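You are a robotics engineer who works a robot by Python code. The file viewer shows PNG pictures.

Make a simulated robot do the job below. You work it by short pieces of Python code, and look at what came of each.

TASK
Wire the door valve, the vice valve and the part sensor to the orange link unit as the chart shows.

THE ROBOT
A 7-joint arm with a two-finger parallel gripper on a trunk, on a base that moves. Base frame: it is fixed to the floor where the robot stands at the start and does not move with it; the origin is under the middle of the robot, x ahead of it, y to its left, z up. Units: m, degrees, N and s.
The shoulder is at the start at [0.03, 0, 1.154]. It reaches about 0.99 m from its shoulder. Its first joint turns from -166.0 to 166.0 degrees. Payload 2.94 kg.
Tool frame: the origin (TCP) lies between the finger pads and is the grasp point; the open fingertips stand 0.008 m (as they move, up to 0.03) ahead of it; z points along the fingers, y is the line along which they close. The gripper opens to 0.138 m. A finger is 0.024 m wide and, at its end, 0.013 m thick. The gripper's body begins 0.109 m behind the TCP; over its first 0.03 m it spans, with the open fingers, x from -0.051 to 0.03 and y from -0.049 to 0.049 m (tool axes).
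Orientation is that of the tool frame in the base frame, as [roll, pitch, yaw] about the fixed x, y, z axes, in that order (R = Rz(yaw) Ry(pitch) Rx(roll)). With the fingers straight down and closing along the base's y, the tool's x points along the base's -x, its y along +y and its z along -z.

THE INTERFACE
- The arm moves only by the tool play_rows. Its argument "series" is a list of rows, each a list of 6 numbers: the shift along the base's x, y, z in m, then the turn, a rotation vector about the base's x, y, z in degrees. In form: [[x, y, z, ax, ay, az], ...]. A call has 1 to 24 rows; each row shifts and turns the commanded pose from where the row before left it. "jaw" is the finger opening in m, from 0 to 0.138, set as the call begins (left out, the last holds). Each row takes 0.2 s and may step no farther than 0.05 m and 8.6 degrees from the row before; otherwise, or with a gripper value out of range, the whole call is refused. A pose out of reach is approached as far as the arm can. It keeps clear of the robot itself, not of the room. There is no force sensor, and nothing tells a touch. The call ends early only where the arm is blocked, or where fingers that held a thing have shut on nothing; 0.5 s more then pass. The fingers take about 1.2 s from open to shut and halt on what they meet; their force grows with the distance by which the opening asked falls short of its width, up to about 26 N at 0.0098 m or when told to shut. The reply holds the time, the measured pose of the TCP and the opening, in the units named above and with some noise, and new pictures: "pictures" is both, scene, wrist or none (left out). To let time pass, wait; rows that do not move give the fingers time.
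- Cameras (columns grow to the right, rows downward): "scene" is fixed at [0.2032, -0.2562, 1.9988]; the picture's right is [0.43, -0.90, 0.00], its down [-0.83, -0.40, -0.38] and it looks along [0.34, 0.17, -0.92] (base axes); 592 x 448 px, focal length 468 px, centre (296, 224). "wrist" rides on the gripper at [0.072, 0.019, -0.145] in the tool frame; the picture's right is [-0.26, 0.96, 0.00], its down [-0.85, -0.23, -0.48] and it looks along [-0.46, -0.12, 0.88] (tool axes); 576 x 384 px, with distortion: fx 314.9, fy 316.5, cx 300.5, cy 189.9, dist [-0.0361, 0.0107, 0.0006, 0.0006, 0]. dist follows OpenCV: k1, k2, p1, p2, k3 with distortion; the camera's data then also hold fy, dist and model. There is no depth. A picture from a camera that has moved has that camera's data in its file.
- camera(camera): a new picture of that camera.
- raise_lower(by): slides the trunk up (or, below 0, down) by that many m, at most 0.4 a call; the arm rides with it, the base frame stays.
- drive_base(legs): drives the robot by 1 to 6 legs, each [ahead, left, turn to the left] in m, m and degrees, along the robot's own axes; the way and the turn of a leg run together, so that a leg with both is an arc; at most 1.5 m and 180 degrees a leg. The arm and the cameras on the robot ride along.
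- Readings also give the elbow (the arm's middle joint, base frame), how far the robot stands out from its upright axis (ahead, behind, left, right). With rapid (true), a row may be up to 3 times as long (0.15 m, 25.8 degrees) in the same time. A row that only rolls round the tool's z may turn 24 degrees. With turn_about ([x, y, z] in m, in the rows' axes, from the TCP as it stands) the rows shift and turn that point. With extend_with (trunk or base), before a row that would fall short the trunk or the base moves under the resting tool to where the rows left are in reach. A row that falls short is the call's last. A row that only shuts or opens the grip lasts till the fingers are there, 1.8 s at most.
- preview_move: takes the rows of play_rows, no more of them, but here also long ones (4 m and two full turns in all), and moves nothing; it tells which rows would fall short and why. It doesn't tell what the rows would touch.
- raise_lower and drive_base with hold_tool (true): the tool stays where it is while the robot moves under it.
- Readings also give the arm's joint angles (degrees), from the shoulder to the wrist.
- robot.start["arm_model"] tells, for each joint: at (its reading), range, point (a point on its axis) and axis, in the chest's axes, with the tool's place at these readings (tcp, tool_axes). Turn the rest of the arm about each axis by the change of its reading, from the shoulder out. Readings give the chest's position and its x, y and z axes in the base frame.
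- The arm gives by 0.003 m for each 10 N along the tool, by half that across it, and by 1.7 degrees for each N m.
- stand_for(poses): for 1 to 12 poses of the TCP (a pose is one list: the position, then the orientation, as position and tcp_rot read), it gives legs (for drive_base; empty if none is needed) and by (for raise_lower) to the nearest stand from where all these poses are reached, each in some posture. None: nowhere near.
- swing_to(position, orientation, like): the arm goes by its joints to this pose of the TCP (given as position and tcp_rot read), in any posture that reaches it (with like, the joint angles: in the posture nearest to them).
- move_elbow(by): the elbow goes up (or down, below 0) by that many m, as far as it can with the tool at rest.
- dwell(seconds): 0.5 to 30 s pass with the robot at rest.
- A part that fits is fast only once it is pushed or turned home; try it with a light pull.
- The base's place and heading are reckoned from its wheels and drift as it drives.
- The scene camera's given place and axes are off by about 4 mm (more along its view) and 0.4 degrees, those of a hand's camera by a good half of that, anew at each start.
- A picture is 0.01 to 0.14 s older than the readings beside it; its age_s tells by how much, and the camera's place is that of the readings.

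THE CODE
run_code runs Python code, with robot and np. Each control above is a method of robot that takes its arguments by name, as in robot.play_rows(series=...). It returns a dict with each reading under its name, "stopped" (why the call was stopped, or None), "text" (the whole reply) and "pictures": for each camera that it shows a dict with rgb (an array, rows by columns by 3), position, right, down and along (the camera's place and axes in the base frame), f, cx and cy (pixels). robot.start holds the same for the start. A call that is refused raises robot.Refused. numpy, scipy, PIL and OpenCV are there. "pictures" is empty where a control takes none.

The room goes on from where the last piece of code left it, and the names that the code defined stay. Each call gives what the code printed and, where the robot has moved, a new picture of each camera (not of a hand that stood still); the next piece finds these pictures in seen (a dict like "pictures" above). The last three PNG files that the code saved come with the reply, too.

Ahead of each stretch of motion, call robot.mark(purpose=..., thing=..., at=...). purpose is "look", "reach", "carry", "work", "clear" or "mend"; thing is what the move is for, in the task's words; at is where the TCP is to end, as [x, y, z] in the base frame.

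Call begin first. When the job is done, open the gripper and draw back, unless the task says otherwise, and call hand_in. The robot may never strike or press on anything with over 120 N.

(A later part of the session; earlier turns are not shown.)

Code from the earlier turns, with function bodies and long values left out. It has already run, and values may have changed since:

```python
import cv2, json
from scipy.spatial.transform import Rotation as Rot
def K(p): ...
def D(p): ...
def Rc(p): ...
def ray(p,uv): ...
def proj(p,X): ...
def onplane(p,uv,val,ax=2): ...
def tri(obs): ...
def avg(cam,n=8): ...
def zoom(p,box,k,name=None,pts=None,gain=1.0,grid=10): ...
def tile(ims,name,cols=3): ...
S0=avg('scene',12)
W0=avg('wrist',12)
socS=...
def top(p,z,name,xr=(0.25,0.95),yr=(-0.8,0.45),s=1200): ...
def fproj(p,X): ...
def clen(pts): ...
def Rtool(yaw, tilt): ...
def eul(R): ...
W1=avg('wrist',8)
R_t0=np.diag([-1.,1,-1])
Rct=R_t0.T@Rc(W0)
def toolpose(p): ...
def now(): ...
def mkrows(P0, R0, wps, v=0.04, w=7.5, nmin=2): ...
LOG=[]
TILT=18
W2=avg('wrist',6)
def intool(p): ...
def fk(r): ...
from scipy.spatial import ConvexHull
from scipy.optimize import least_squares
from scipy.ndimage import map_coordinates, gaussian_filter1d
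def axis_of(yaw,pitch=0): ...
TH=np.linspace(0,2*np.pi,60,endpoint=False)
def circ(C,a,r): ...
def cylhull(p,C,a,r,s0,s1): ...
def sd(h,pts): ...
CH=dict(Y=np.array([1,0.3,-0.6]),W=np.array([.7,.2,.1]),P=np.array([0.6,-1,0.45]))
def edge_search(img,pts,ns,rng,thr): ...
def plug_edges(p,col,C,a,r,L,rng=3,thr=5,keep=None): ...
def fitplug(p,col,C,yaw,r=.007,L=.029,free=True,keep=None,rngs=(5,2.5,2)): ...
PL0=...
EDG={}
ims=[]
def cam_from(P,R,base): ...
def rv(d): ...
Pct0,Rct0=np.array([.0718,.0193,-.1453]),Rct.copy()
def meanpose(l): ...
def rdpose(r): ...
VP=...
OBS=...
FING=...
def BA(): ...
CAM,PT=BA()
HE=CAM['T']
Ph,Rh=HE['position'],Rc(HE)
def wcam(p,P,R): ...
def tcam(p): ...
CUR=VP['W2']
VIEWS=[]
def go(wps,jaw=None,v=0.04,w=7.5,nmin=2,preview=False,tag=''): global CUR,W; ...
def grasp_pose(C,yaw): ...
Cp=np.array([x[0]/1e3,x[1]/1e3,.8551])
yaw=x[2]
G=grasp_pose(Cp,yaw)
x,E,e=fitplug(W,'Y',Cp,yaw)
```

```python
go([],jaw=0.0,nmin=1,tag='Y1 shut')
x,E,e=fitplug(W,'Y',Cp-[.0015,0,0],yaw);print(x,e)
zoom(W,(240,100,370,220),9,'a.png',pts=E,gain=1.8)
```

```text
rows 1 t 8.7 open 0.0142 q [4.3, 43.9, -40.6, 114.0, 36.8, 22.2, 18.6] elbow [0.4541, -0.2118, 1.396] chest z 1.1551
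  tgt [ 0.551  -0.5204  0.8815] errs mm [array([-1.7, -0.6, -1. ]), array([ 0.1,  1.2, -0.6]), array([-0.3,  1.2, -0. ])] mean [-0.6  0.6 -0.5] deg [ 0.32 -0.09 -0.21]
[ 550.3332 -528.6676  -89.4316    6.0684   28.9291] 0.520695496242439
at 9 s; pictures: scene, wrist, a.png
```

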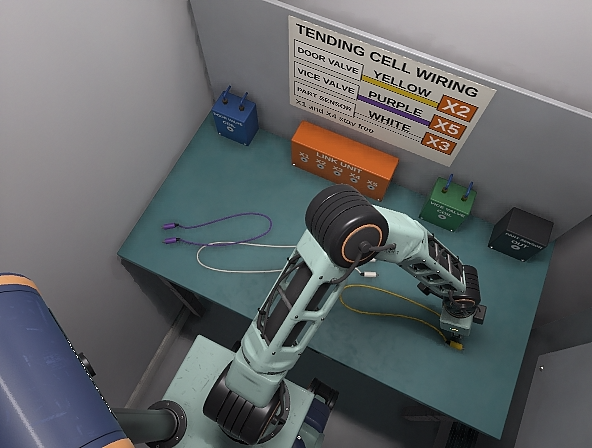

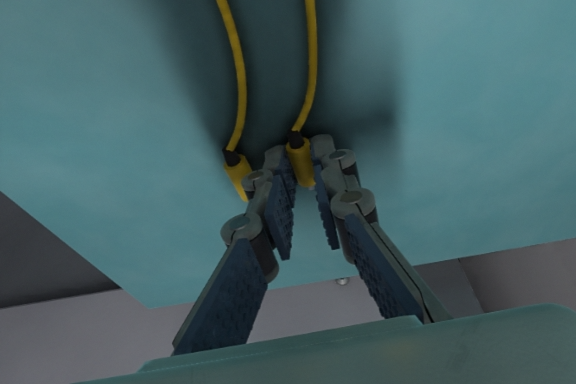

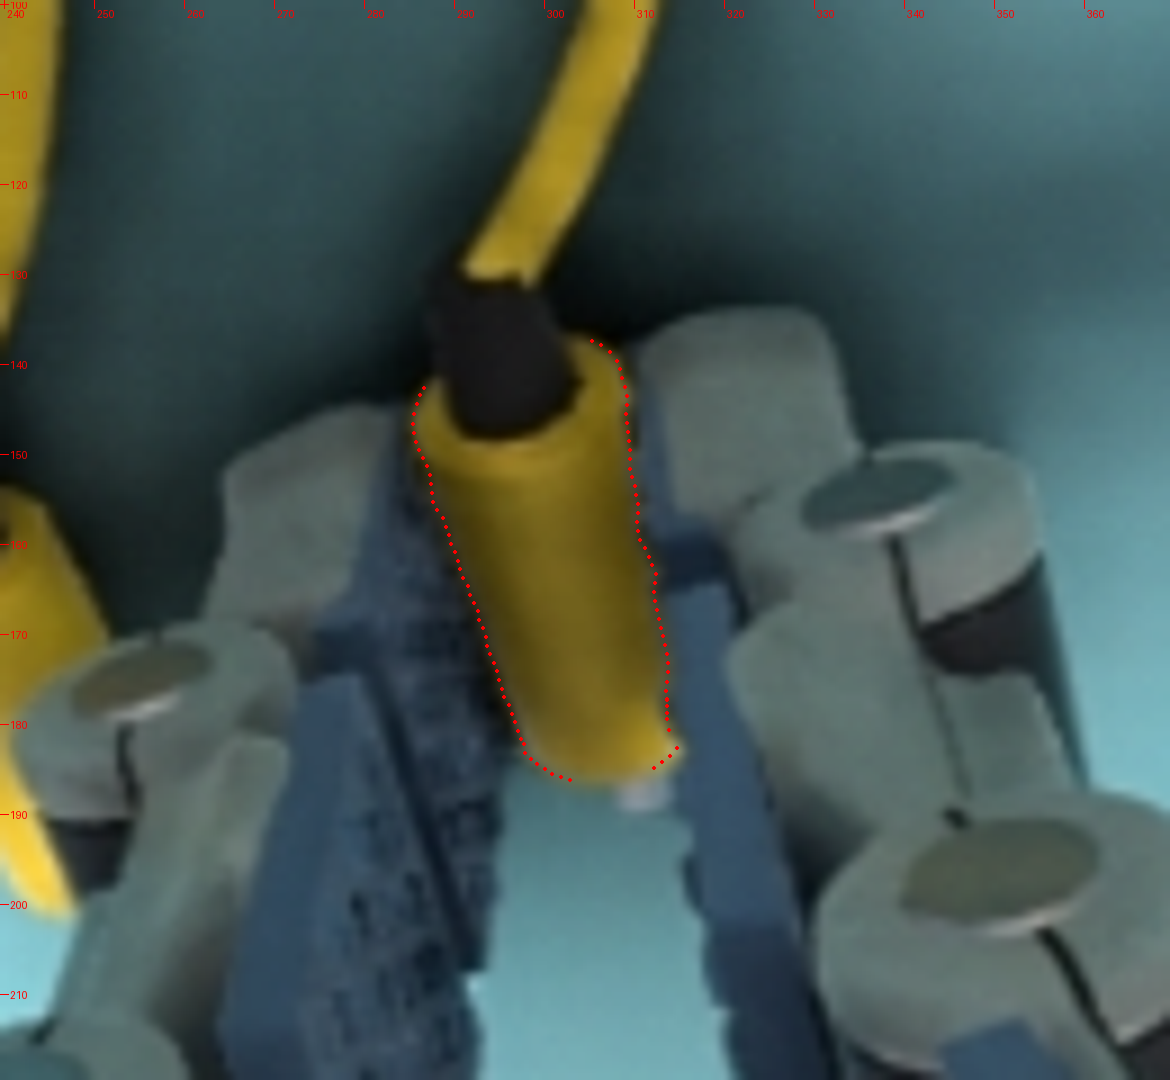

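```python
R0t=Rtool(0,TILT)
CT0=R0t.T@(np.zeros(3)-grasp_pose(np.zeros(3),0)[0])   # nominal plug centre in the tool frame
def hold(C,yaw,tilt=None,Ct=None):
    R=Rtool(yaw,TILT if tilt is None else tilt);return np.array(C)-R@(CT0 if Ct is None else Ct),R
wps=[hold((.556,-.515,.92),-80),hold((.63,-.30,1.0),-42),hold((.695,-.09,.945),-6),hold((.725,-.047,.905),0)]
go(wps,preview=True)
robot.mark(purpose="carry",thing="yellow cable's plug to link unit X2",at=[float(v) for v in wps[-1][0]])
go(wps,tag='Y1 pre')
zoom(W,(0,0,576,384),3,'a.png',grid=50)
```

```text
17 every row is in reach
rows 17 t 12.5 open 0.0142 q [-33.6, 33.3, -22.1, 110.8, 19.2, 22.0, -0.1] elbow [0.3832, -0.0555, 1.4399] chest z 1.1553
  tgt [ 0.7147 -0.047   0.9314] errs mm [array([-1.8, -1.5, -3.7]), array([-2.6,  0.8, -1.9]), array([-0.7,  0.4, -2. ])] mean [-1.7 -0.1 -2.5] deg [ 0.09  0.54 -0.45]
at 13 s; pictures: scene, wrist, a.png
```

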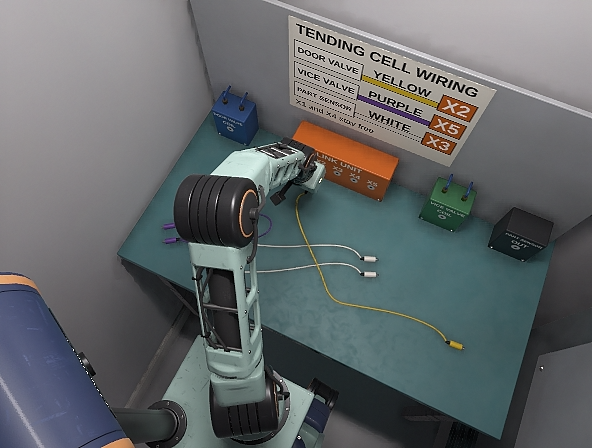

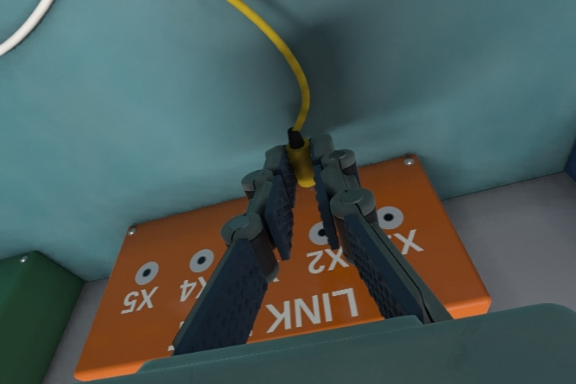

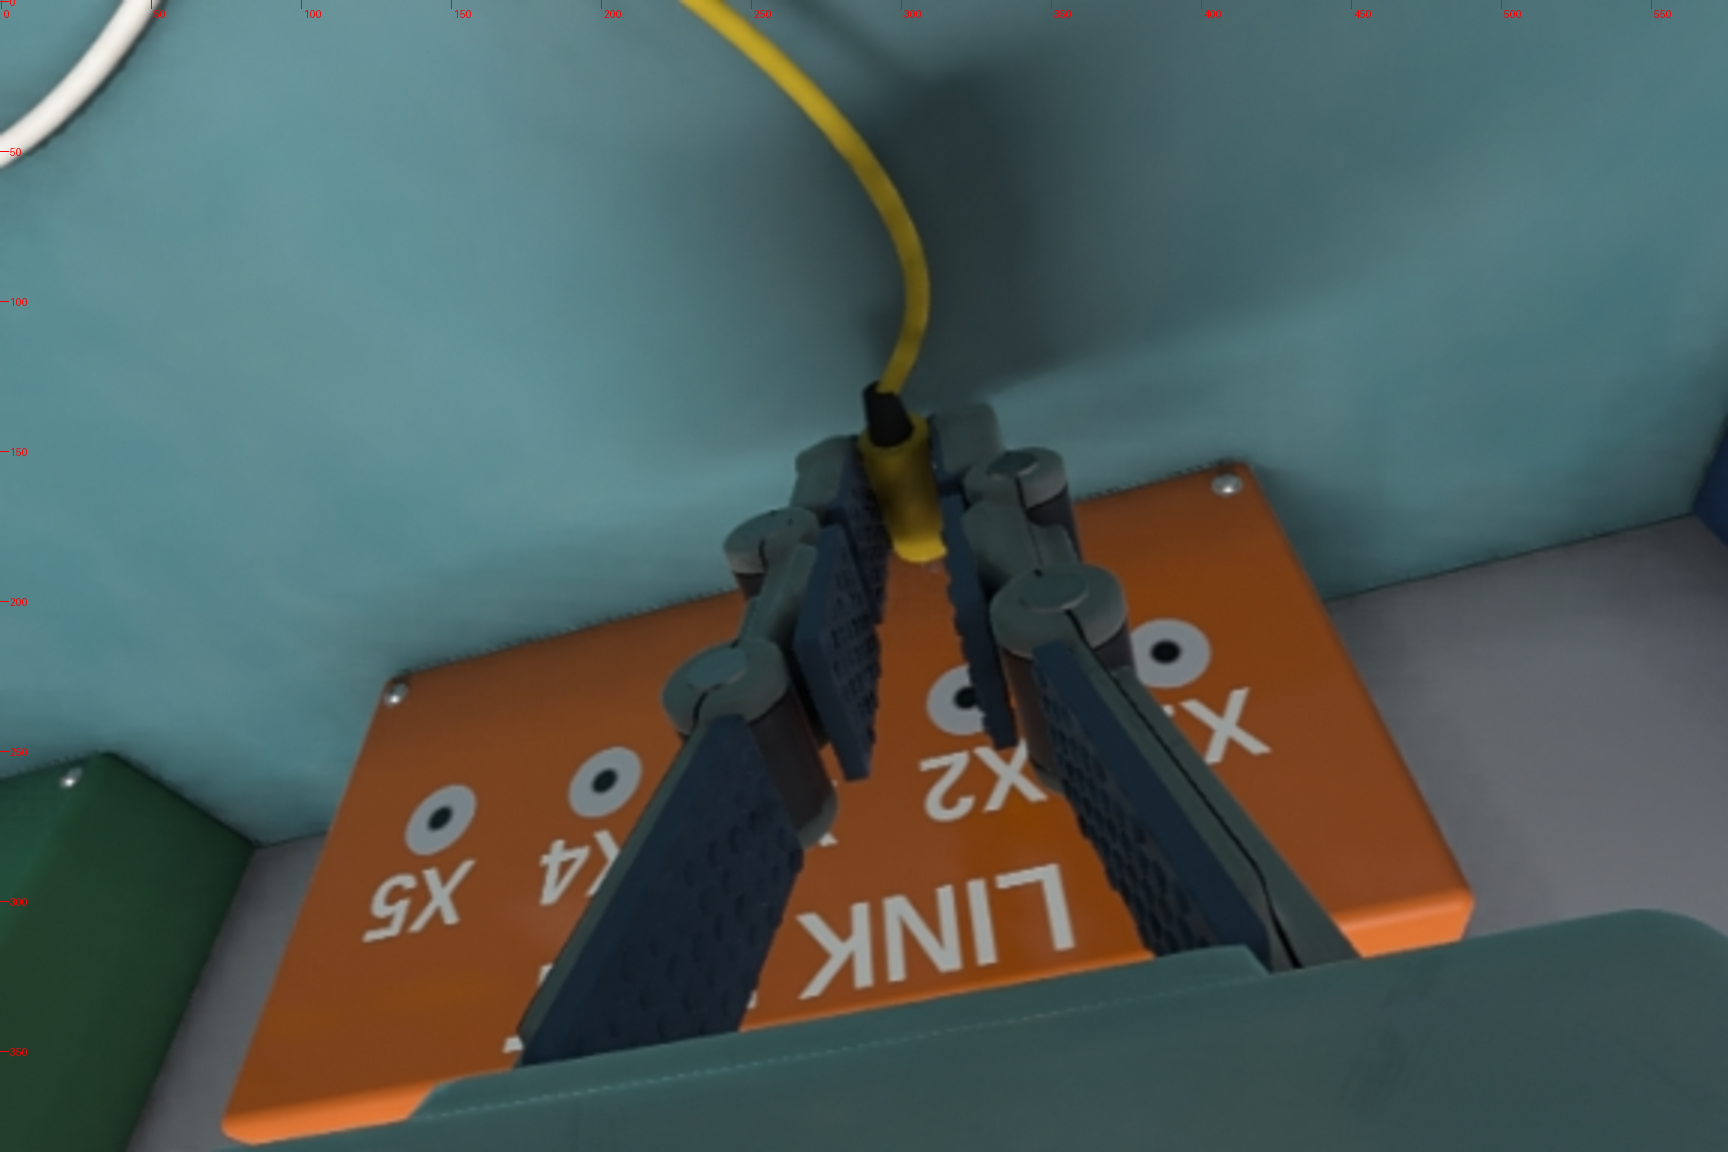

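```python
W3=W
def ring_edges(p,C,ro,ri,rng,keep=None,nrm=np.array([1.,0,0])):
    a=p['rgb'].astype(float);img=a.min(2);out=[]
    for r_,sg in ((ro,1),(ri,-1)):
        q=fproj(p,circ(C,nrm,r_));t=np.roll(q,-1,0)-np.roll(q,1,0);n=np.stack([t[:,1],-t[:,0]],1);n/=np.linalg.norm(n,axis=1)[:,None]
        n*=np.sign(((q-q.mean(0))*n).sum(1))[:,None]*sg
        ok=np.ones(len(q),bool) if keep is None else keep(q)
        if sg<0: ok&=np.arange(len(q))%2==0
        out.append(edge_search(img,q[ok],n[ok],rng,8))
    return out
def fitring(p,uv,xf,ro=.0105,ri=.0036,keep=None,free=True,rngs=(3.5,2,1.5)):
    C=onplane(p,uv,xf,0);x=np.array([C[1],C[2],ro,ri])*1e3;nrm=np.array([1.,0,0])
    for rng in rngs:
        Eo,Ei=ring_edges(p,np.r_[xf,x[:2]/1e3],x[2]/1e3,x[3]/1e3,rng,keep)
        def f(x):
            C=np.r_[xf,x[:2]/1e3];return np.r_[sd(ConvexHull(fproj(p,circ(C,nrm,x[2]/1e3))),Eo),sd(ConvexHull(fproj(p,circ(C,nrm,x[3]/1e3))),Ei),(x[2:]-[ro*1e3,ri*1e3])*(.1 if free else 100)]
        o=least_squares(f,x,loss='cauchy',f_scale=.25);x=o.x
    return np.r_[xf,x[:2]/1e3],x[2:],np.r_[Eo,Ei],np.median(abs(o.fun[:-2]))
def fingfree(q): # picture points not covered by the shut fingers, near the middle
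    return (q[:,0]<np.interp(q[:,1],[140,180,200,230,250],[307,311.5,315,322,329]))&(q[:,0]>np.interp(q[:,1],[180,210,240,260],[298,295,293,291]))
ims=[];UV3={}
for k,uv,keep in [('X1',(388,217),lambda q:q[:,0]>379),('X2',(322.5,232.5),fingfree),('X4',(201,260),None),('X5',(146.5,272.5),None)]:
    C,rr,E,e=fitring(W,uv,.789,keep=keep);print(k,C,rr,len(E),e);UV3[k]=fproj(W,C)[0]
    ims.append(zoom(W,(int(uv[0])-22,int(uv[1])-22,int(uv[0])+22,int(uv[1])+22),10,pts=E))
for c in [(411,160),(131,229),(28,255),(565,170)]: ims.append(zoom(W,(c[0]-14,c[1]-14,c[0]+14,c[1]+14),15,grid=5,gain=1.5))
tile(ims,'a.png',4)
zoom(W,(260,115,350,205),12,'b.png',gain=1.8)
```

```text
X1 [ 0.789  -0.0014  0.9062] [10.2802  3.2832] 72 0.0669387817736613
X2 [ 0.789  -0.0502  0.9066] [10.3619  3.2768] 47 0.10278049041801296
X4 [ 0.789  -0.1472  0.9072] [10.2228  3.2834] 90 0.08154854056571637
X5 [ 0.789  -0.1955  0.9076] [10.2224  3.2649] 90 0.08712410035307983
at 13 s; pictures: a.png, b.png
```

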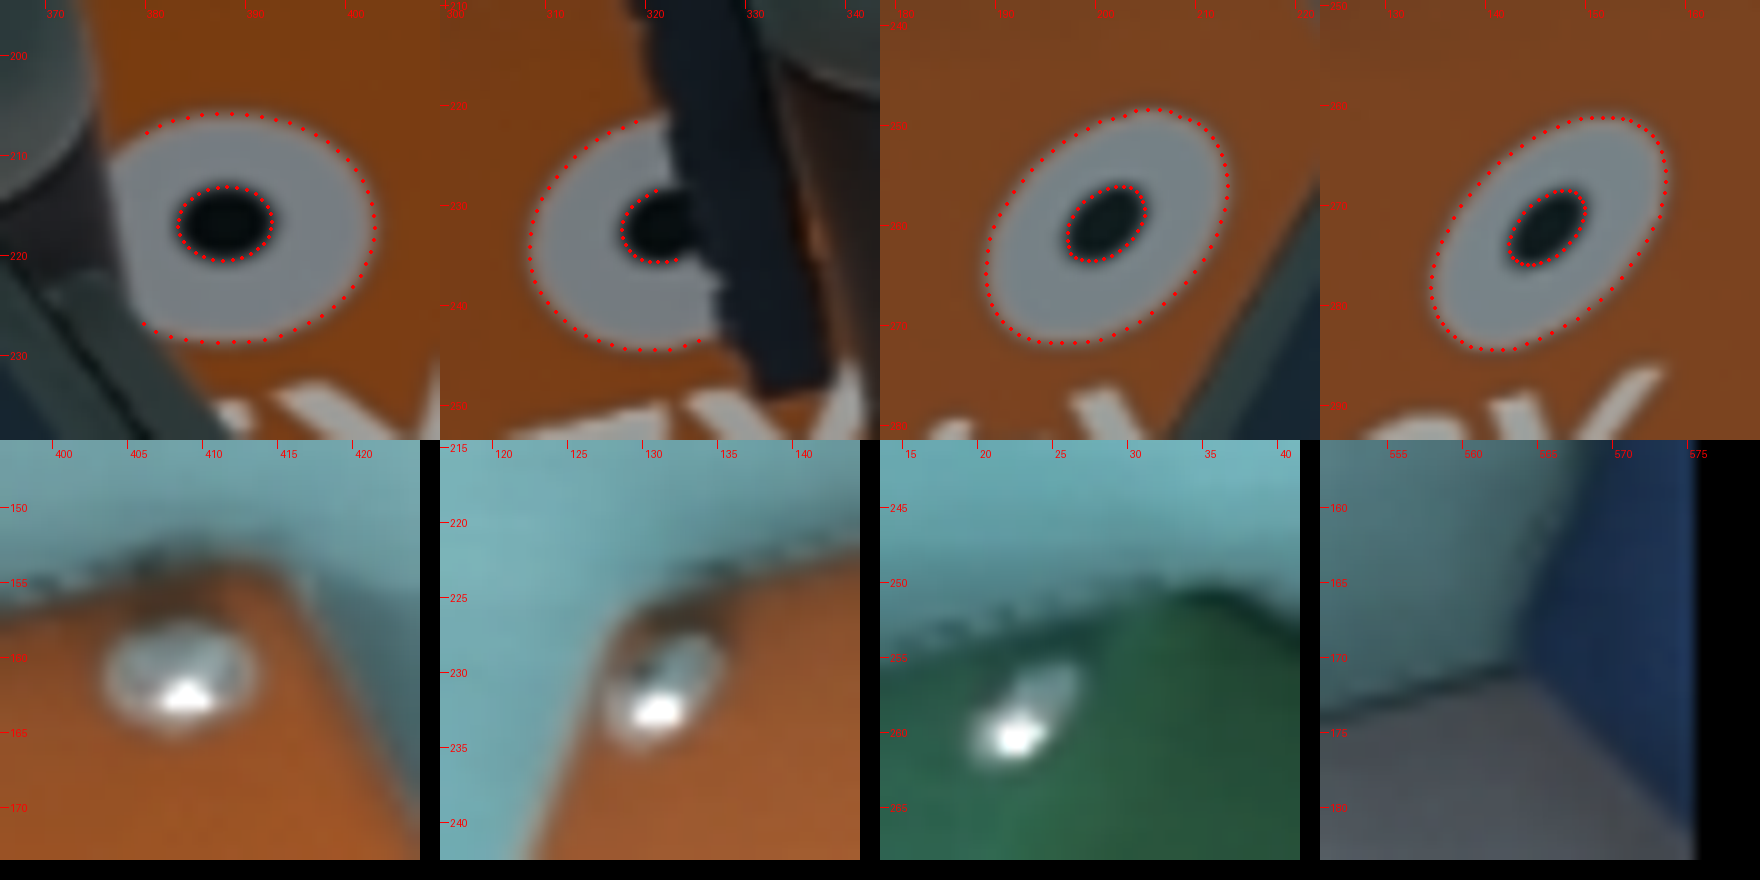

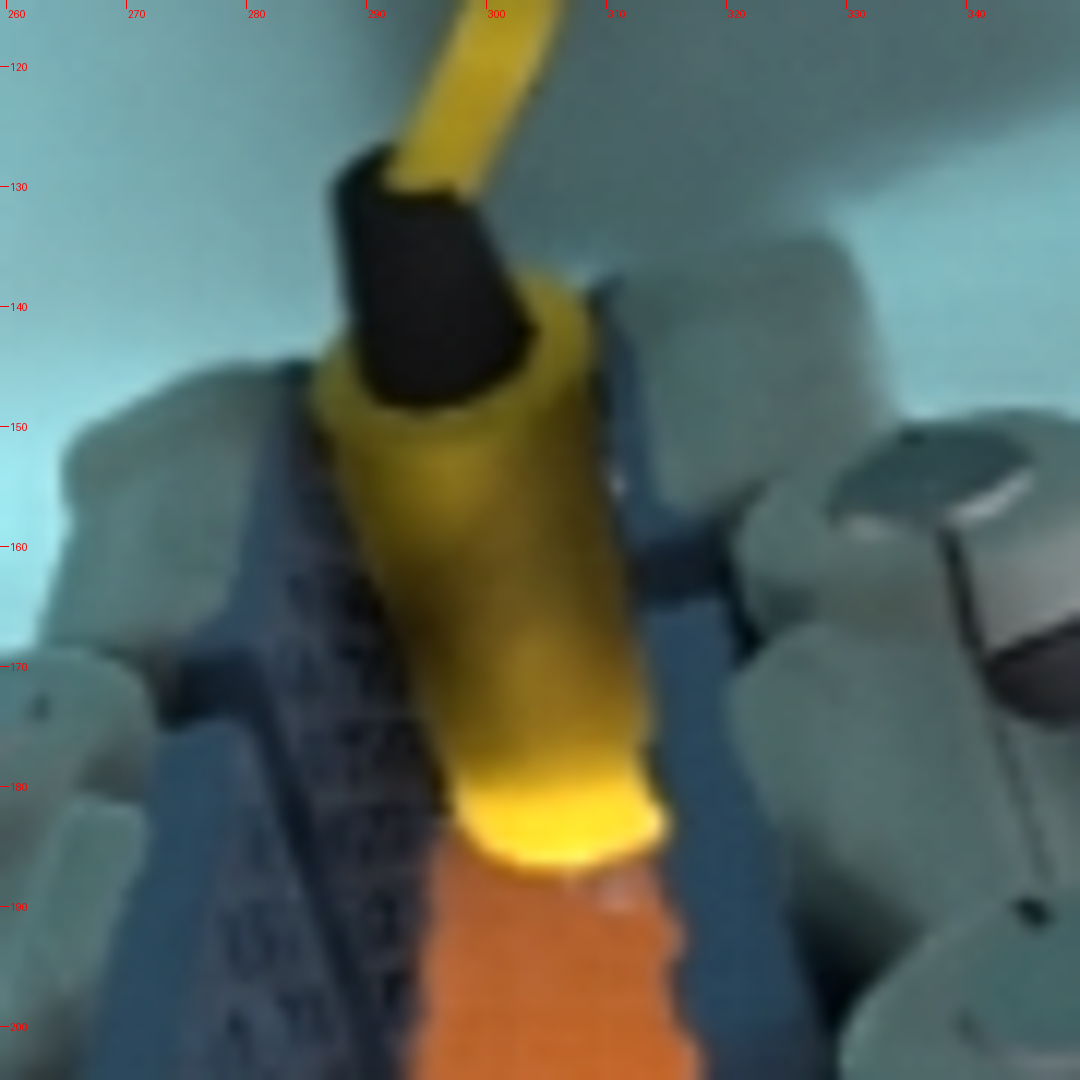

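```python
Va=VIEWS[0];VP['Wa']=meanpose([(VIEWS[0]['P'],VIEWS[0]['R']),(VIEWS[1]['P'],VIEWS[1]['R'])]);VP['W3']=(VIEWS[2]['P'],VIEWS[2]['R'])
x,Ea,e=fitplug(Va['W'],'Y',Cp,yaw);OBS['Yfar']['Wa']=fproj(Va['W'],[x[0]/1e3,x[1]/1e3,Cp[2]])[0]
def line_edge(p,a,b,ch,rng=3,n=30):
    a,b=np.array(a,float),np.array(b,float);t=(b-a)/np.linalg.norm(b-a);nn=np.array([t[1],-t[0]]);pts=a+np.outer(np.linspace(0,1,n),b-a)
    img=p['rgb'].astype(float)@np.array(ch);m=(a+b)/2
    if img[tuple(np.round(m+3*nn).astype(int)[::-1])]>img[tuple(np.round(m-3*nn).astype(int)[::-1])]: nn=-nn
    return edge_search(img,pts,[nn]*n,rng,2)
def lfit(E):
    v=cv2.fitLine(E.astype(np.float32),cv2.DIST_HUBER,0.2,.01,.01).ravel().astype(float);s=(E-v[2:])@v[:2];return np.array([v[2:]+s.min()*v[:2],v[2:]+s.max()*v[:2]])
# scene ring centres, refined
for k in socS:
    C,rr,E,e=fitring(S0,socS[k],.79,free=False,ro=.0102,ri=.0033,rngs=(1.2,1.0));u=fproj(S0,C)[0];print(k,u-socS[k],len(E),round(e,2));OBS.setdefault(k,{})['S0']=u
for k in('part','vice'):
    C,rr,E,e=fitring(W1,OBS[k]['W1'],.79,free=False,ro=.0102,ri=.0033,rngs=(1.2,1.0));OBS[k]['W1']=fproj(W1,C)[0];print(k,OBS[k]['W1'])
for k in UV3: OBS[k]['W3']=UV3[k]
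BOT=[('W3',lfit(line_edge(W3,(140,223),(238,198.7),[1,-.5,-.5]))),('W3',lfit(line_edge(W3,(362,166.5),(402,156),[1,-.5,-.5]))),('S0',lfit(line_edge(S0,(297,167.5),(374,199),[1,-.5,-.5])))]
print(BOT)
tile([zoom(W3,(130,190,250,235),7,pts=BOT[0][1]),zoom(W3,(350,140,420,175),10,pts=BOT[1][1]),zoom(Va['W'],(130,290,170,320),12,grid=5),zoom(Va['W'],(325,265,360,295),12,grid=5)],'a.png',2)
```

```text
door [-0.0821  0.0655] 90 0.12
X1 [-0.1633  0.1514] 90 0.08
X2 [-0.0396  0.1648] 90 0.07
X3 [-0.0407  0.1424] 90 0.07
X4 [-0.0077  0.1214] 90 0.08
X5 [0.0088 0.1785] 90 0.1
vice [0.0412 0.0389] 90 0.08
part [-0.0581 -0.0388] 90 0.07
part [310.2071 318.3173]
vice [399.6385 300.838 ]
[('W3', array([[140.0149, 223.0648],
       [237.8266, 198.0038]])), ('W3', array([[361.9335, 166.2487],
       [402.0151, 156.0591]])), ('S0', array([[297.2261, 166.9455],
       [373.9661, 199.0849]]))]
at 13 s; pictures: a.png
```

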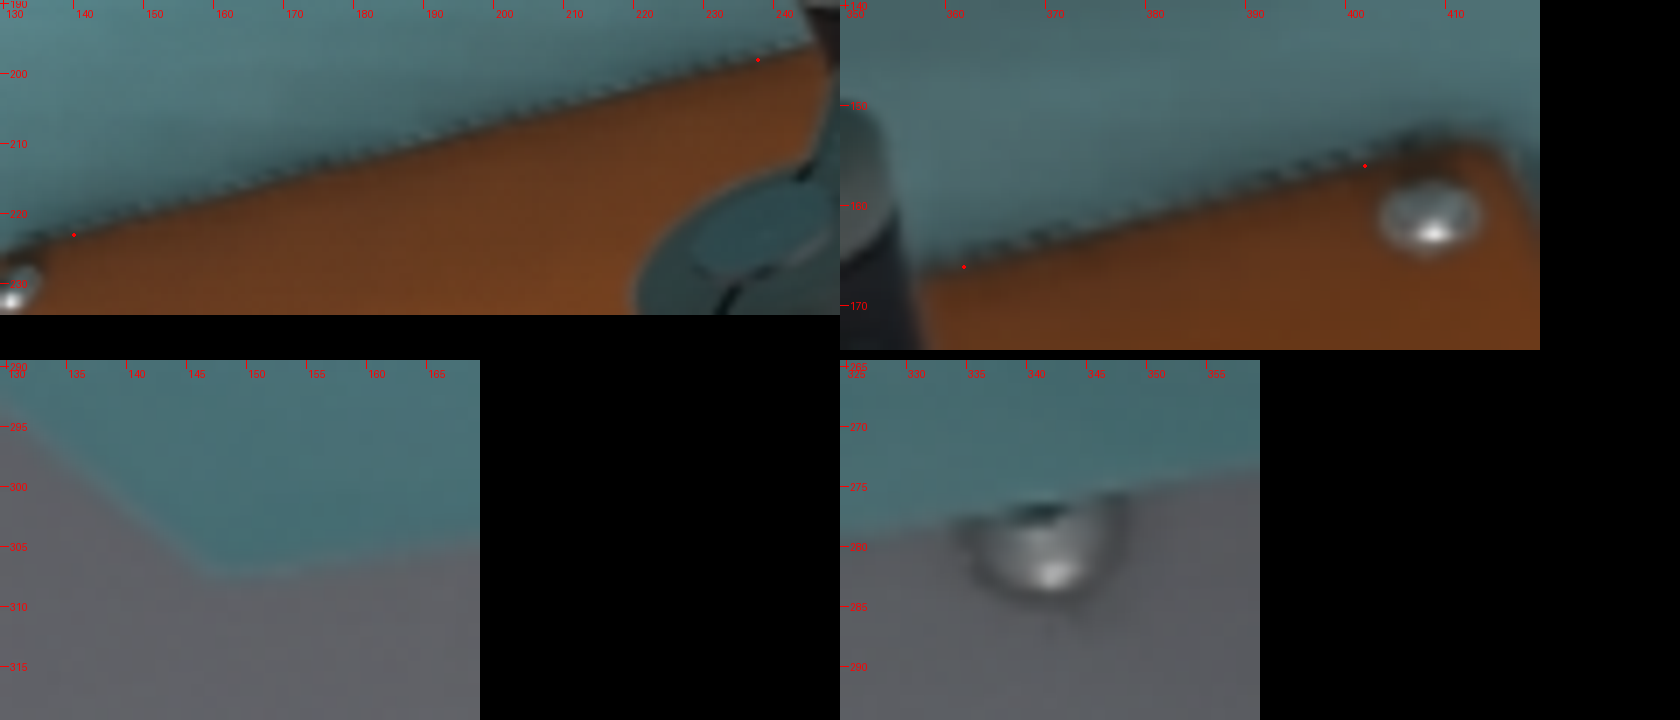

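```python
OBS['corner']['Wa']=(146.5,307.7);OBS['cab']['Wa']=(341.3,278.3)
SK=['door','X1','X2','X3','X4','X5','vice','part']
RINGS=[]  # (view,socket,radius/depth) for the common ring size
def BA(show=True):
    vs=list(VP);ks=list(OBS)
    def cams(x):
        Ph,Rh=Pct0+x[:3]/1e3,Rct0@rv(x[3:6]);c={'T':cam_from(Ph,Rh,W0),'S0':cam_from(S0['position']+Rc(S0)@x[6:9]/1e3,Rc(S0)@rv(x[9:12]),S0)};tp={}
        for i,v in enumerate(vs):
            d=x[12+6*i:18+6*i];P,R=VP[v];P=P+d[:3]/1e3;R=rv(d[3:])@R;c[v]=cam_from(P+R@Ph,R@Rh,W0);tp[v]=(P,R)
        return c,tp
    n=12+6*len(vs);c0,_=cams(np.zeros(n))
    X0=np.array([onplane(S0,OBS[k]['S0'],.79,0) if k in SK else tri([(c0[v],np.array(u)) for v,u in OBS[k].items()])[0] for k in ks])
    sig=np.r_[[1.5]*3,[.2]*3,3,3,5,[.3]*3,np.concatenate([[3,3,.4,.05,.05,.3] if v=='W0' else [.6]*3+[.08]*3 for v in vs])]
    def f(x):
        c,_=cams(x);X=X0+x[n:].reshape(-1,3)/1e3;res=[x[:n]/sig];d=dict(zip(ks,X))
        for v in c:
            kk=[k for k in ks if v in OBS[k]]
            if kk: res.append(((fproj(c[v],np.array([d[k] for k in kk]))-np.array([OBS[k][v] for k in kk]))/np.array([.1 if k in SK else .35 for k in kk])[:,None]).ravel())
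        res.append(((fproj(c['T'],np.array([a for a,_ in FING]))-[b for _,b in FING])/.8).ravel())
        z=np.array([d[k][2]-.007 for k in ks if k[0] in 'YWP']+[d['corner'][2]]);res.append((z-z.mean())/.0003);zt=z.mean()
        S=np.array([d[k] for k in SK]);res.append((S[:,2]-S[1:6,2].mean())/np.array([.5,.02,.02,.02,.02,.02,.5,.5])*1e3)
        t=np.arange(5)-2
        for j in(0,1): a=np.polyfit(t,S[1:6,j],1);res.append((S[1:6,j]-np.polyval(a,t))/.00002)
        a=np.polyfit(S[1:6,1],S[1:6,0],1);res.append((S[[0,6,7],0]-np.polyval(a,S[[0,6,7],1]))/.0007)
        b=[]
        for v,L in BOT:
            for u in L: Q=onplane(c[v],u,zt);b.append(Q[0]-np.polyval(a,Q[1]))
        b=np.array(b);f.b=b;res.append((b-.0012)/.0015);res.append((b[:4]-b[:4].mean())/.0003)
        if RINGS:
            rr=np.array([q*((d[k]-c[v]['position'])@c[v]['along']) for v,k,q in RINGS]);f.rr=rr;res.append((rr-rr.mean())/.00005)
        return np.concatenate(res)
    o=least_squares(f,np.zeros(n+3*len(ks)),max_nfev=6);f(o.x);cov=np.linalg.inv(o.jac.T@o.jac);s=np.sqrt(np.diag(cov))
    X=X0+o.x[n:].reshape(-1,3)/1e3
    if show:
        print('cost',o.cost,len(o.fun)-len(o.x),'bot',f.b*1e3);print('he',o.x[:6],s[:6]);print('sc',o.x[6:12])
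        for i,v in enumerate(vs): print(v,VP[v][0],o.x[12+6*i:18+6*i])
        for k,a,b in zip(ks,X,s[n:].reshape(-1,3)): print(k,a,b)
    c,tp=cams(o.x);return c,tp,dict(zip(ks,X))
CAM,TP,PT=BA()
print('plug in tool at grasp',TP['Wa'][1].T@(PT['Yfar']-TP['Wa'][0]),CT0, eul(TP['Wa'][1]),eul(TP['W3'][1]))
```

```text
cost 19.53490373882363 90 bot [2.0608 2.1214 2.0692 2.0861 1.7546 1.6326]
he [-0.7353 -0.3832  0.5769 -0.0818 -0.269  -0.0722] [0.3325 0.3097 0.4463 0.0841 0.0829 0.0746]
sc [-0.0132  0.8716  2.4409 -0.0525  0.1887 -0.0279]
W0 [ 0.1603 -0.297   1.2203] [-0.0603 -0.53    0.0303 -0.0191 -0.0083  0.1406]
W1 [ 0.3178 -0.4664  1.22  ] [ 0.3336  0.2165 -0.0265  0.0447 -0.0315  0.0175]
W2 [ 0.5522 -0.5032  0.9305] [-0.1162  0.2591  0.3099  0.0004  0.0282 -0.045 ]
Wa [ 0.5501 -0.5201  0.8815] [-0.0828 -0.827   0.1846  0.0166  0.054   0.015 ]
W3 [ 0.713  -0.0471  0.9289] [-0.115   0.3803 -0.4905  0.0612  0.0228 -0.0151]
Yfar [ 0.5518 -0.53    0.8559] [0.4345 0.6556 0.8197]
Ynear [ 0.5129 -0.5333  0.8559] [0.4795 0.6561 0.8119]
Wfar [ 0.6235 -0.2656  0.8558] [0.8081 0.6971 0.8389]
Wnear [ 0.5858 -0.282   0.8558] [0.7593 0.6721 0.8379]
part [ 0.7896 -0.5781  0.908 ] [0.7888 0.855  0.8407]
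vice [ 0.7885 -0.3879  0.9078] [0.7411 0.6993 0.8541]
cab [ 0.5614 -0.7459  0.8192] [0.6435 1.1327 1.0691]
corner [ 0.3607 -0.6893  0.8487] [0.7228 0.8284 0.7899]
bkscrewR [ 0.788  -0.6182  0.8609] [1.2649 1.1888 1.2917]
bkcornerR [ 0.7932 -0.6288  0.8483] [1.3002 1.2345 1.3677]
door [0.7851 0.2227 0.9079] [1.2411 1.0428 0.8832]
X1 [ 0.7863 -0.0014  0.9078] [0.9137 0.6124 0.7418]
X2 [ 0.7865 -0.0495  0.9078] [0.8625 0.5737 0.7418]
X3 [ 0.7868 -0.0976  0.9078] [0.8169 0.5601 0.7419]
X4 [ 0.7871 -0.1457  0.9078] [0.7775 0.5724 0.7418]
X5 [ 0.7874 -0.1937  0.9078] [0.746  0.6097 0.7418]
plug in tool at grasp [-0.0009  0.001   0.0273] [-0.0016  0.      0.0283] [179.902   17.6795  94.363 ] [179.8421  17.435  179.4829]
at 13 s; pictures: none, as the robot has not moved
```

```python
HE=CAM['T'];Ph,Rh=HE['position'],Rc(HE)
def shift(a,b,box):
    x0,y0,x1,y1=box;A=(a['rgb'].astype(np.float32)@np.float32([1,.2,-.3]));B=(b['rgb'].astype(np.float32)@np.float32([1,.2,-.3]))
    M=np.float32([[1,0,x0],[0,1,y0]]);cc,M=cv2.findTransformECC(A[y0:y1,x0:x1].copy(),B,M,cv2.MOTION_TRANSLATION,(3,100,1e-6),None,3);return M[:,2]-[x0,y0],round(cc,3)
for box in [(130,290,165,320),(330,270,355,292),(218,120,245,160)]: print(box,shift(VIEWS[0]['W'],VIEWS[1]['W'],box))
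print('plug',shift(VIEWS[0]['W'],VIEWS[1]['W'],(288,132,308,156)),shift(VIEWS[1]['W'],VIEWS[2]['W'],(288,140,306,156)))
def held(p,col,dz=0.0,name=None,tilt=17.7,rngs=(3,2,1.5),C0=None):
    # plug centre in the tool frame; level frame tied to the tool, height fixed by dz from nominal
    R=Rtool(0,tilt);c=wcam(p,np.zeros(3),R);C=R@(CT0 if C0 is None else C0)+[0,0,dz]
    keep=lambda q:(q[:,1]<140.5)|(q[:,0]<np.interp(q[:,1],[140,180,184.5,185],[297,306,306,313]))
    x,E,e=fitplug(c,col,C,0,r=.00705,L=.0271,free=False,keep=keep,rngs=rngs)
    if name: zoom(p,(270,115,345,205),10,name,pts=E,gain=1.6)
    print('held',x,'z',C[2]*1e3,len(E),round(e,3));return R.T@np.array([x[0]/1e3,x[1]/1e3,C[2]]),x[2]
Cg=TP['Wa'][1].T@(PT['Yfar']-TP['Wa'][0]);print(Rtool(0,17.7)@Cg)
for v in VIEWS[:3]: print(held(v['W'],'Y',C0=Cg,name='a.png'))
```

```text
(130, 290, 165, 320) (array([0.3761, 0.5547]), 1.0)
(330, 270, 355, 292) (array([0.1299, 0.5726]), 0.974)
(218, 120, 245, 160) (array([0.0752, 1.2917]), 0.993)
plug (array([-0.6768,  0.301 ]), 0.965) (array([-0.1217,  0.6491]), 0.96)
[ 0.0092  0.001  -0.0257]
held [ 9.1297  1.0065  0.4636  7.0497 27.1   ] z -25.72996418435335 61 0.092
(array([-0.0009,  0.001 ,  0.0273]), np.float64(0.4636306642363735))
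held [ 9.7382  0.2031 -0.7151  7.0498 27.1   ] z -25.72996418435335 58 0.08
(array([-0.0015,  0.0002,  0.0275]), np.float64(-0.7150920012195987))
held [10.0236  0.1974 -0.6939  7.0497 27.0999] z -25.72996418435335 57 0.133
(array([-0.0017,  0.0002,  0.0276]), np.float64(-0.6938814861056479))
at 13 s; pictures: a.png
```

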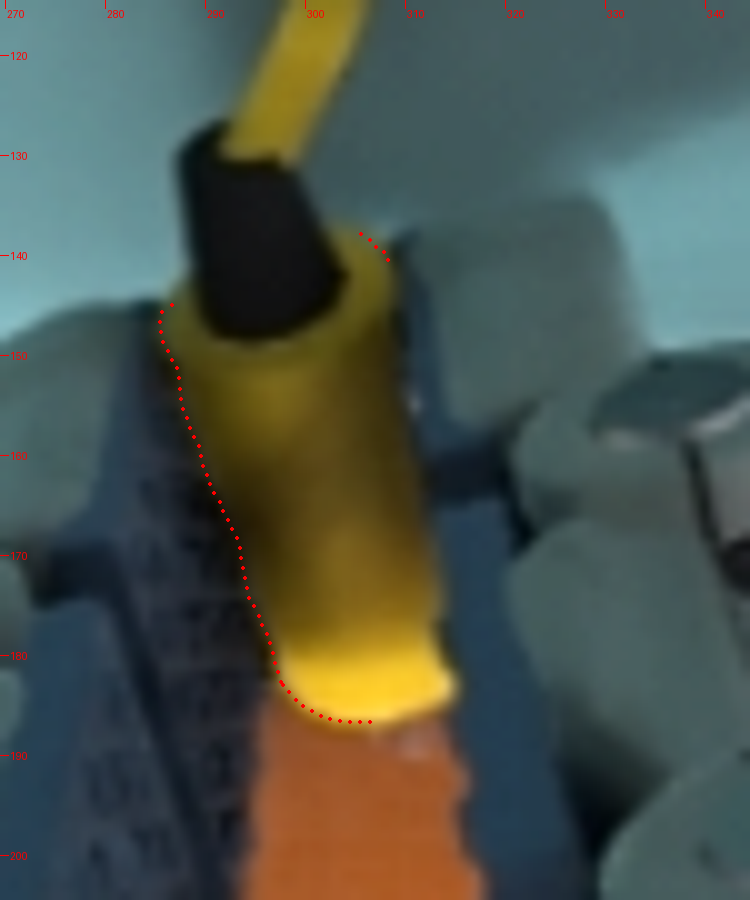

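```python
Ct=np.array([-.0017,.0001,.0275]);YF=0.4;aF=axis_of(YF);tl=17.7
CUR=TP['W3']
tg=hold(PT['X2']+[0,0,.0001]-aF*(.0136+.008+.004),YF,tl,Ct)
go([tg],v=.012,tag='Y1 near')
def rel(p,k,Ct,keep=fingfree,name='a.png',ro=.01014):
    C,rr,E,e=fitring(p,fproj(p,PT[k])[0],PT[k][0],ro=ro,ri=.00325,keep=keep,free=False)
    V=VIEWS[-1];a=V['R']@Rtool(0,tl).T@[1,0,0];c=V['P']+V['R']@Ct;nose=c+a*.0136
    print('ring',C,len(E),round(e,2),'nose-ring mm',1e3*(nose-C),'tip-ring',1e3*(nose+a*.008-C),'axis',a)
    zoom(p,(265,115,355,230),10,name,pts=np.r_[E,fproj(p,nose+a*.008)],gain=1.5);return C
C=rel(W,'X2',Ct)
for k in('X1','X4','X5'): print(k,fproj(W,PT[k]))
```

```text
rows 6 t 14.1 open 0.0142 q [-30.7, 36.4, -21.3, 103.3, 18.8, 25.6, -1.5] elbow [0.4025, -0.06, 1.4236] chest z 1.1553
  tgt [ 0.751  -0.0499  0.9336] errs mm [array([-0. ,  0.2,  3.4]), array([2. , 0.5, 3.1]), array([2. , 1.2, 3.3])] mean [1.3 0.6 3.3] deg [-0.04 -0.34  0.16]
ring [ 0.7865 -0.0493  0.9095] 27 0.08 nose-ring mm [-10.5036   0.3542   1.7998] tip-ring [-2.5041  0.4322  1.8466] axis [0.9999 0.0097 0.0059]
X1 [[383.5106 168.8507]]
X4 [[177.1693 217.6464]]
X5 [[117.0897 231.9061]]
at 14 s; pictures: scene, wrist, a.png
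```

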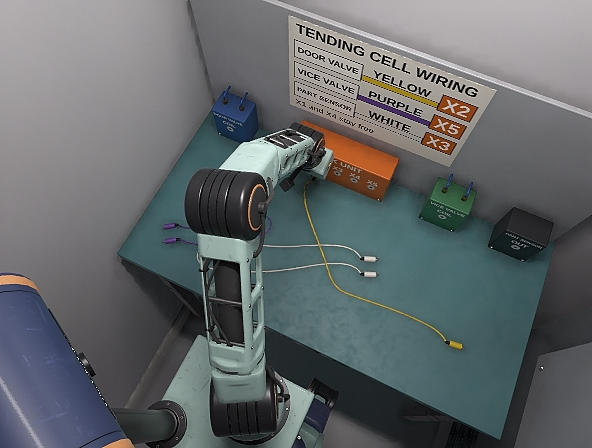

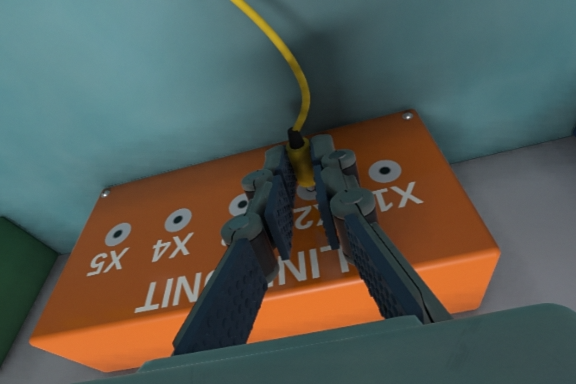

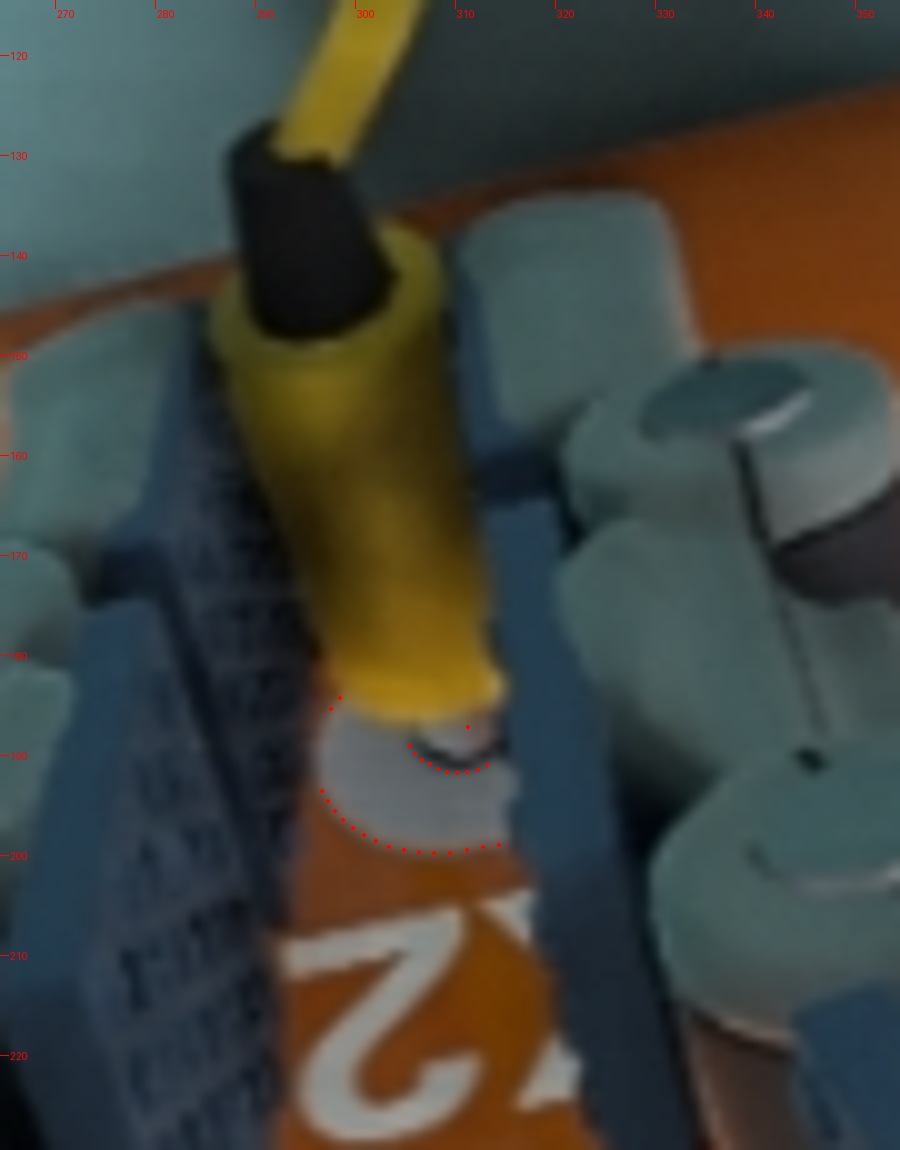

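```python
def rowfit(V,ks,sp=.04808):
    p=wcam(V['W'],V['P'],V['R']);U={};rs={}
    for k in ks:
        u=fproj(p,PT[k])[0]
        keep={'X1':lambda q:q[:,0]>np.interp(q[:,1],[160,185,200,230],[360,372,378,380])}.get(k) if abs(V['P'][1]-PT['X2'][1])<.01 else None
        if abs(V['P'][1]-PT[k][1])<.01: keep=fingfree
        C,rr,E,e=fitring(p,u,PT[k][0],keep=keep,ro=.01014,ri=.00325,free=keep is not fingfree,rngs=(4,2.5,1.5));U[k]=fproj(p,C)[0];rs[k]=(rr,len(E),round(e,2),rr[0]/1e3/((C-p['position'])@p['along']))
    t=np.array([int(k[1])-2 for k in ks])
    def f(x): return np.r_[(fproj(p,x[:3]/1e3-np.outer(t*sp,axis_of(90+x[3],x[4])))-np.array([U[k] for k in ks])).ravel()/.1,(x[3]-.35)/.2,x[4]/.15]
    o=least_squares(f,np.r_[PT['X2']*1e3,.3,0]);print(V['tag'],'X2',o.x,'rel tool',o.x[:3]-V['P']*1e3,'res',np.round(o.fun,1));print(rs);return o.x[:3]/1e3,U,rs
a=rowfit(VIEWS[2],['X1','X2','X4','X5']);b=rowfit(VIEWS[3],['X1','X2','X4','X5'])
for V,q in ((VIEWS[2],a),(VIEWS[3],b)):
    ax=V['R']@Rtool(0,tl).T@[1,0,0];print('tip-socket',1e3*(V['P']+V['R']@Ct+ax*.0216-q[0]),eul(V['R']))
print(VIEWS[2]['r']['text'],VIEWS[3]['r']['text'])
for i in range(2):
    p=robot.camera(camera='wrist')['pictures']['wrist'];print(toolpose(p)[0],shift(W,p,(80,200,200,280)))
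```

```text
Y1 pre X2 [786.6245 -49.928  908.3724   0.4012  -0.0301] rel tool [ 73.6093  -2.8244 -20.5234] res [-0.   0.3  0.1 -0.4 -0.1  0.3  0.  -0.2  0.3 -0.2]
{'X1': (array([10.116 ,  3.2307]), 73, np.float64(0.07), np.float64(0.045562899721829635)), 'X2': (array([10.1401,  3.2499]), 47, np.float64(0.08), np.float64(0.04437664895467052)), 'X4': (array([10.1135,  3.2491]), 90, np.float64(0.08), np.float64(0.04186616894094425)), 'X5': (array([10.1323,  3.2325]), 90, np.float64(0.08), np.float64(0.040848476077817296))}
Y1 near X2 [787.1479 -49.3482 908.8386   0.3933  -0.0045] rel tool [ 34.8364  -0.1225 -28.0427] res [ 0.2  0.8 -0.3 -1.2  0.1  0.2 -0.   0.1  0.2 -0. ]
{'X1': (array([10.1151,  3.2362]), 90, np.float64(0.08), np.float64(0.05065469761934021)), 'X2': (array([10.1399,  3.2501]), 27, np.float64(0.08), np.float64(0.04933035504931556)), 'X4': (array([10.0959,  3.2181]), 90, np.float64(0.08), np.float64(0.046393614706095716)), 'X5': (array([10.0656,  3.2371]), 90, np.float64(0.1), np.float64(0.04501941798899632))}
tip-socket [-42.1373   2.715   -5.2907] [179.906   17.4584 179.5172]
tip-socket [-3.1085  0.5119  2.5466] [-179.9536   18.0354 -179.4276]
time: 12.5
position: [0.7121, -0.0462, 0.9295]
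tcp_rot: [179.9, 17.5, 179.5]
opening: 0.0142
joint angles: [-33.6, 33.3, -22.1, 110.8, 19.2, 22.0, -0.1]
elbow: [0.3832, -0.0555, 1.4399]
joints allow a turn about the tool's z of: [210.0, -240.0]
trunk travel left (down, up): [-0.374, 0.079]
robot x, y, heading: [0.1611, -0.1689, -0.3]
stands out: [0.573, 0.283, 0.283, 0.283]
chest position: [0.1608, -0.1684, 1.1553]
chest axes: [[1.0, -0.0054, -0.0002], [0.0054, 1.0, 0.0001], [0.0002, -0.0001, 1.0]] time: 14.1
position: [0.753, -0.0494, 0.9367]
tcp_rot: [-180.0, 18.0, -179.5]
opening: 0.0142
joint angles: [-30.7, 36.4, -21.3, 103.3, 18.8, 25.6, -1.5]
elbow: [0.4025, -0.06, 1.4236]
joints allow a turn about the tool's z of: [210.0, -230.0]
trunk travel left (down, up): [-0.374, 0.079]
robot x, y, heading: [0.1611, -0.1689, -0.3]
stands out: [0.612, 0.283, 0.283, 0.283]
chest position: [0.1606, -0.1684, 1.1553]
chest axes: [[1.0, -0.0054, 0.0], [0.0054, 1.0, 0.0], [0.0, 0.0, 1.0]]
[ 0.7509 -0.0496  0.937 ] (array([ 0.012 , -0.0076]), 0.999)
[ 0.7509 -0.0496  0.937 ] (array([ 0.014 , -0.0186]), 0.999)
at 14 s; pictures: none, as the robot has not moved
```

```python
def step(d,tag,jaw=None,nmin=2,v=.01,rot=(0,0,0)): return go([(CUR[0]+np.array(d)/1e3,rv(rot)@CUR[1])],jaw=jaw,nmin=nmin,v=v,tag=tag)
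step((1,-.5,-2.4),'Y1 near2')
b=rowfit(VIEWS[-1],['X1','X2','X4','X5']);V=VIEWS[-1];ax=V['R']@Rtool(0,tl).T@[1,0,0];print('tip-socket',1e3*(V['P']+V['R']@Ct+ax*.0216-b[0]),eul(V['R']))
zoom(W,(265,115,355,230),8,'a.png',gain=1.5)
```

```text
rows 2 t 14.8 open 0.0142 q [-31.7, 37.0, -22.8, 103.3, 21.4, 25.6, -3.7] elbow [0.4033, -0.0536, 1.4222] chest z 1.1552
  tgt [ 0.752  -0.0504  0.9312] errs mm [array([-0.7,  0.3,  2.2]), array([0.2, 0.7, 1.8]), array([1.4, 1.1, 2.8])] mean [0.3 0.7 2.3] deg [-0.05 -0.3   0.23]
Y1 near2 X2 [786.7742 -49.3004 908.2454   0.324   -0.0767] rel tool [ 34.4818   0.3767 -25.2291] res [ 0.5  0.4 -0.8 -0.5  0.4 -0.  -0.1  0.1 -0.1 -0.5]
{'X1': (array([10.1514,  3.2122]), 90, np.float64(0.1), np.float64(0.051280506223929496)), 'X2': (array([10.14  ,  3.2499]), 37, np.float64(0.11), np.float64(0.049743403793027205)), 'X4': (array([10.1109,  3.2742]), 90, np.float64(0.09), np.float64(0.046847626303980795)), 'X5': (array([10.1245,  3.268 ]), 90, np.float64(0.11), np.float64(0.04564947610513408))}
tip-socket [-2.7698  0.0481 -0.2863] [-179.9439   18.0005 -179.3529]
at 15 s; pictures: scene, wrist, a.png
```

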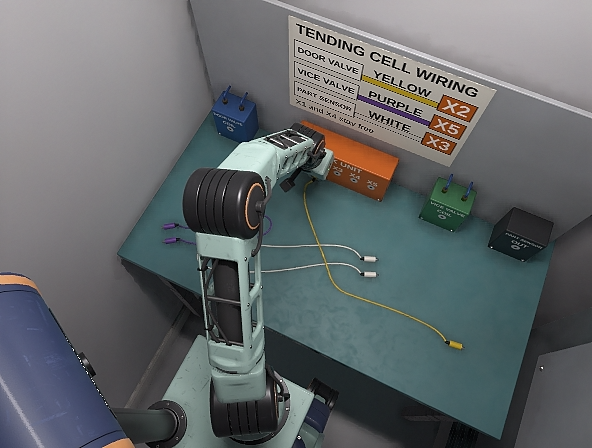

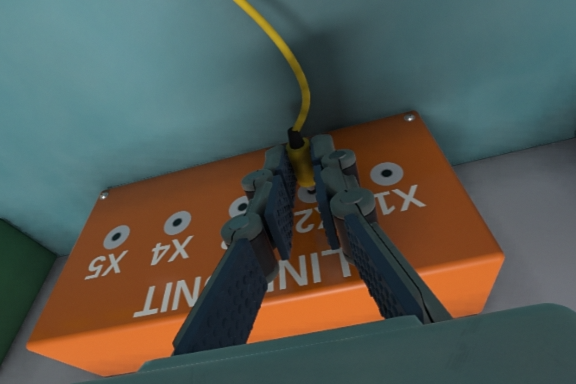

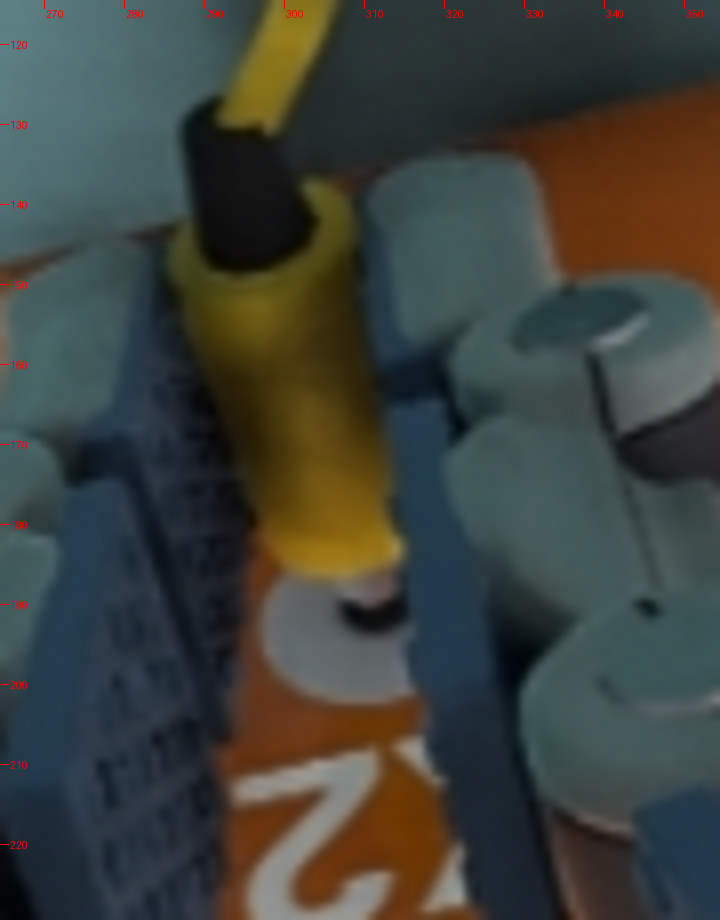

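```python
robot.mark(purpose="work",thing="press the yellow plug into X2",at=[float(v) for v in CUR[0]+[.012,0,.002]])
def st(ks=['X1','X4','X5'],k='X2',col='Y'):
    global Ct
    V=VIEWS[-1];b=rowfit(V,ks);s=b[0]-(int(k[1])-2)*.04808*axis_of(90.35);ax=V['R']@Rtool(0,tl).T@[1,0,0]
    c,yw=held(W,col,C0=Ct);print('tip-socket',1e3*(V['P']+V['R']@c+ax*.0216-s),eul(V['R']),'slip',1e3*(c-Ct))
    zoom(W,(265,115,355,230),8,'a.png',gain=1.5)
step((7,.05,.2),'Y1 in1',nmin=4);st()
```

```text
rows 4 t 15.8 open 0.0142 q [-31.3, 37.7, -22.7, 101.9, 21.3, 26.6, -3.7] elbow [0.4055, -0.0534, 1.4188] chest z 1.1546
  tgt [ 0.759  -0.0503  0.9314] errs mm [array([-3. , -0.3,  1. ]), array([-2. ,  1.2,  2.4]), array([-2. ,  1.1,  2.4])] mean [-2.3  0.7  1.9] deg [-0.   -0.09  0.24]
Y1 in1 X2 [786.8523 -49.3219 908.0092   0.3612   0.023 ] rel tool [ 30.1967   0.3167 -25.3116] res [-0.  -0.1  0.2  0.2 -0.1 -0.1  0.1  0.2]
{'X1': (array([10.1131,  3.2209]), 90, np.float64(0.09), np.float64(0.051910519551203925)), 'X4': (array([10.1219,  3.2042]), 90, np.float64(0.11), np.float64(0.047581020199146215)), 'X5': (array([10.0887,  3.2659]), 90, np.float64(0.12), np.float64(0.046138177978094164))}
held [ 9.8934  0.0692 -0.5563  7.0499 27.1   ] z -25.681334530900287 57 0.115
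tip-socket [ 1.3351  0.1001 -0.3192] [-179.9953   17.7918 -179.3634] slip [ 0.0829 -0.0308 -0.0265]
at 16 s; pictures: scene, wrist, a.png
```

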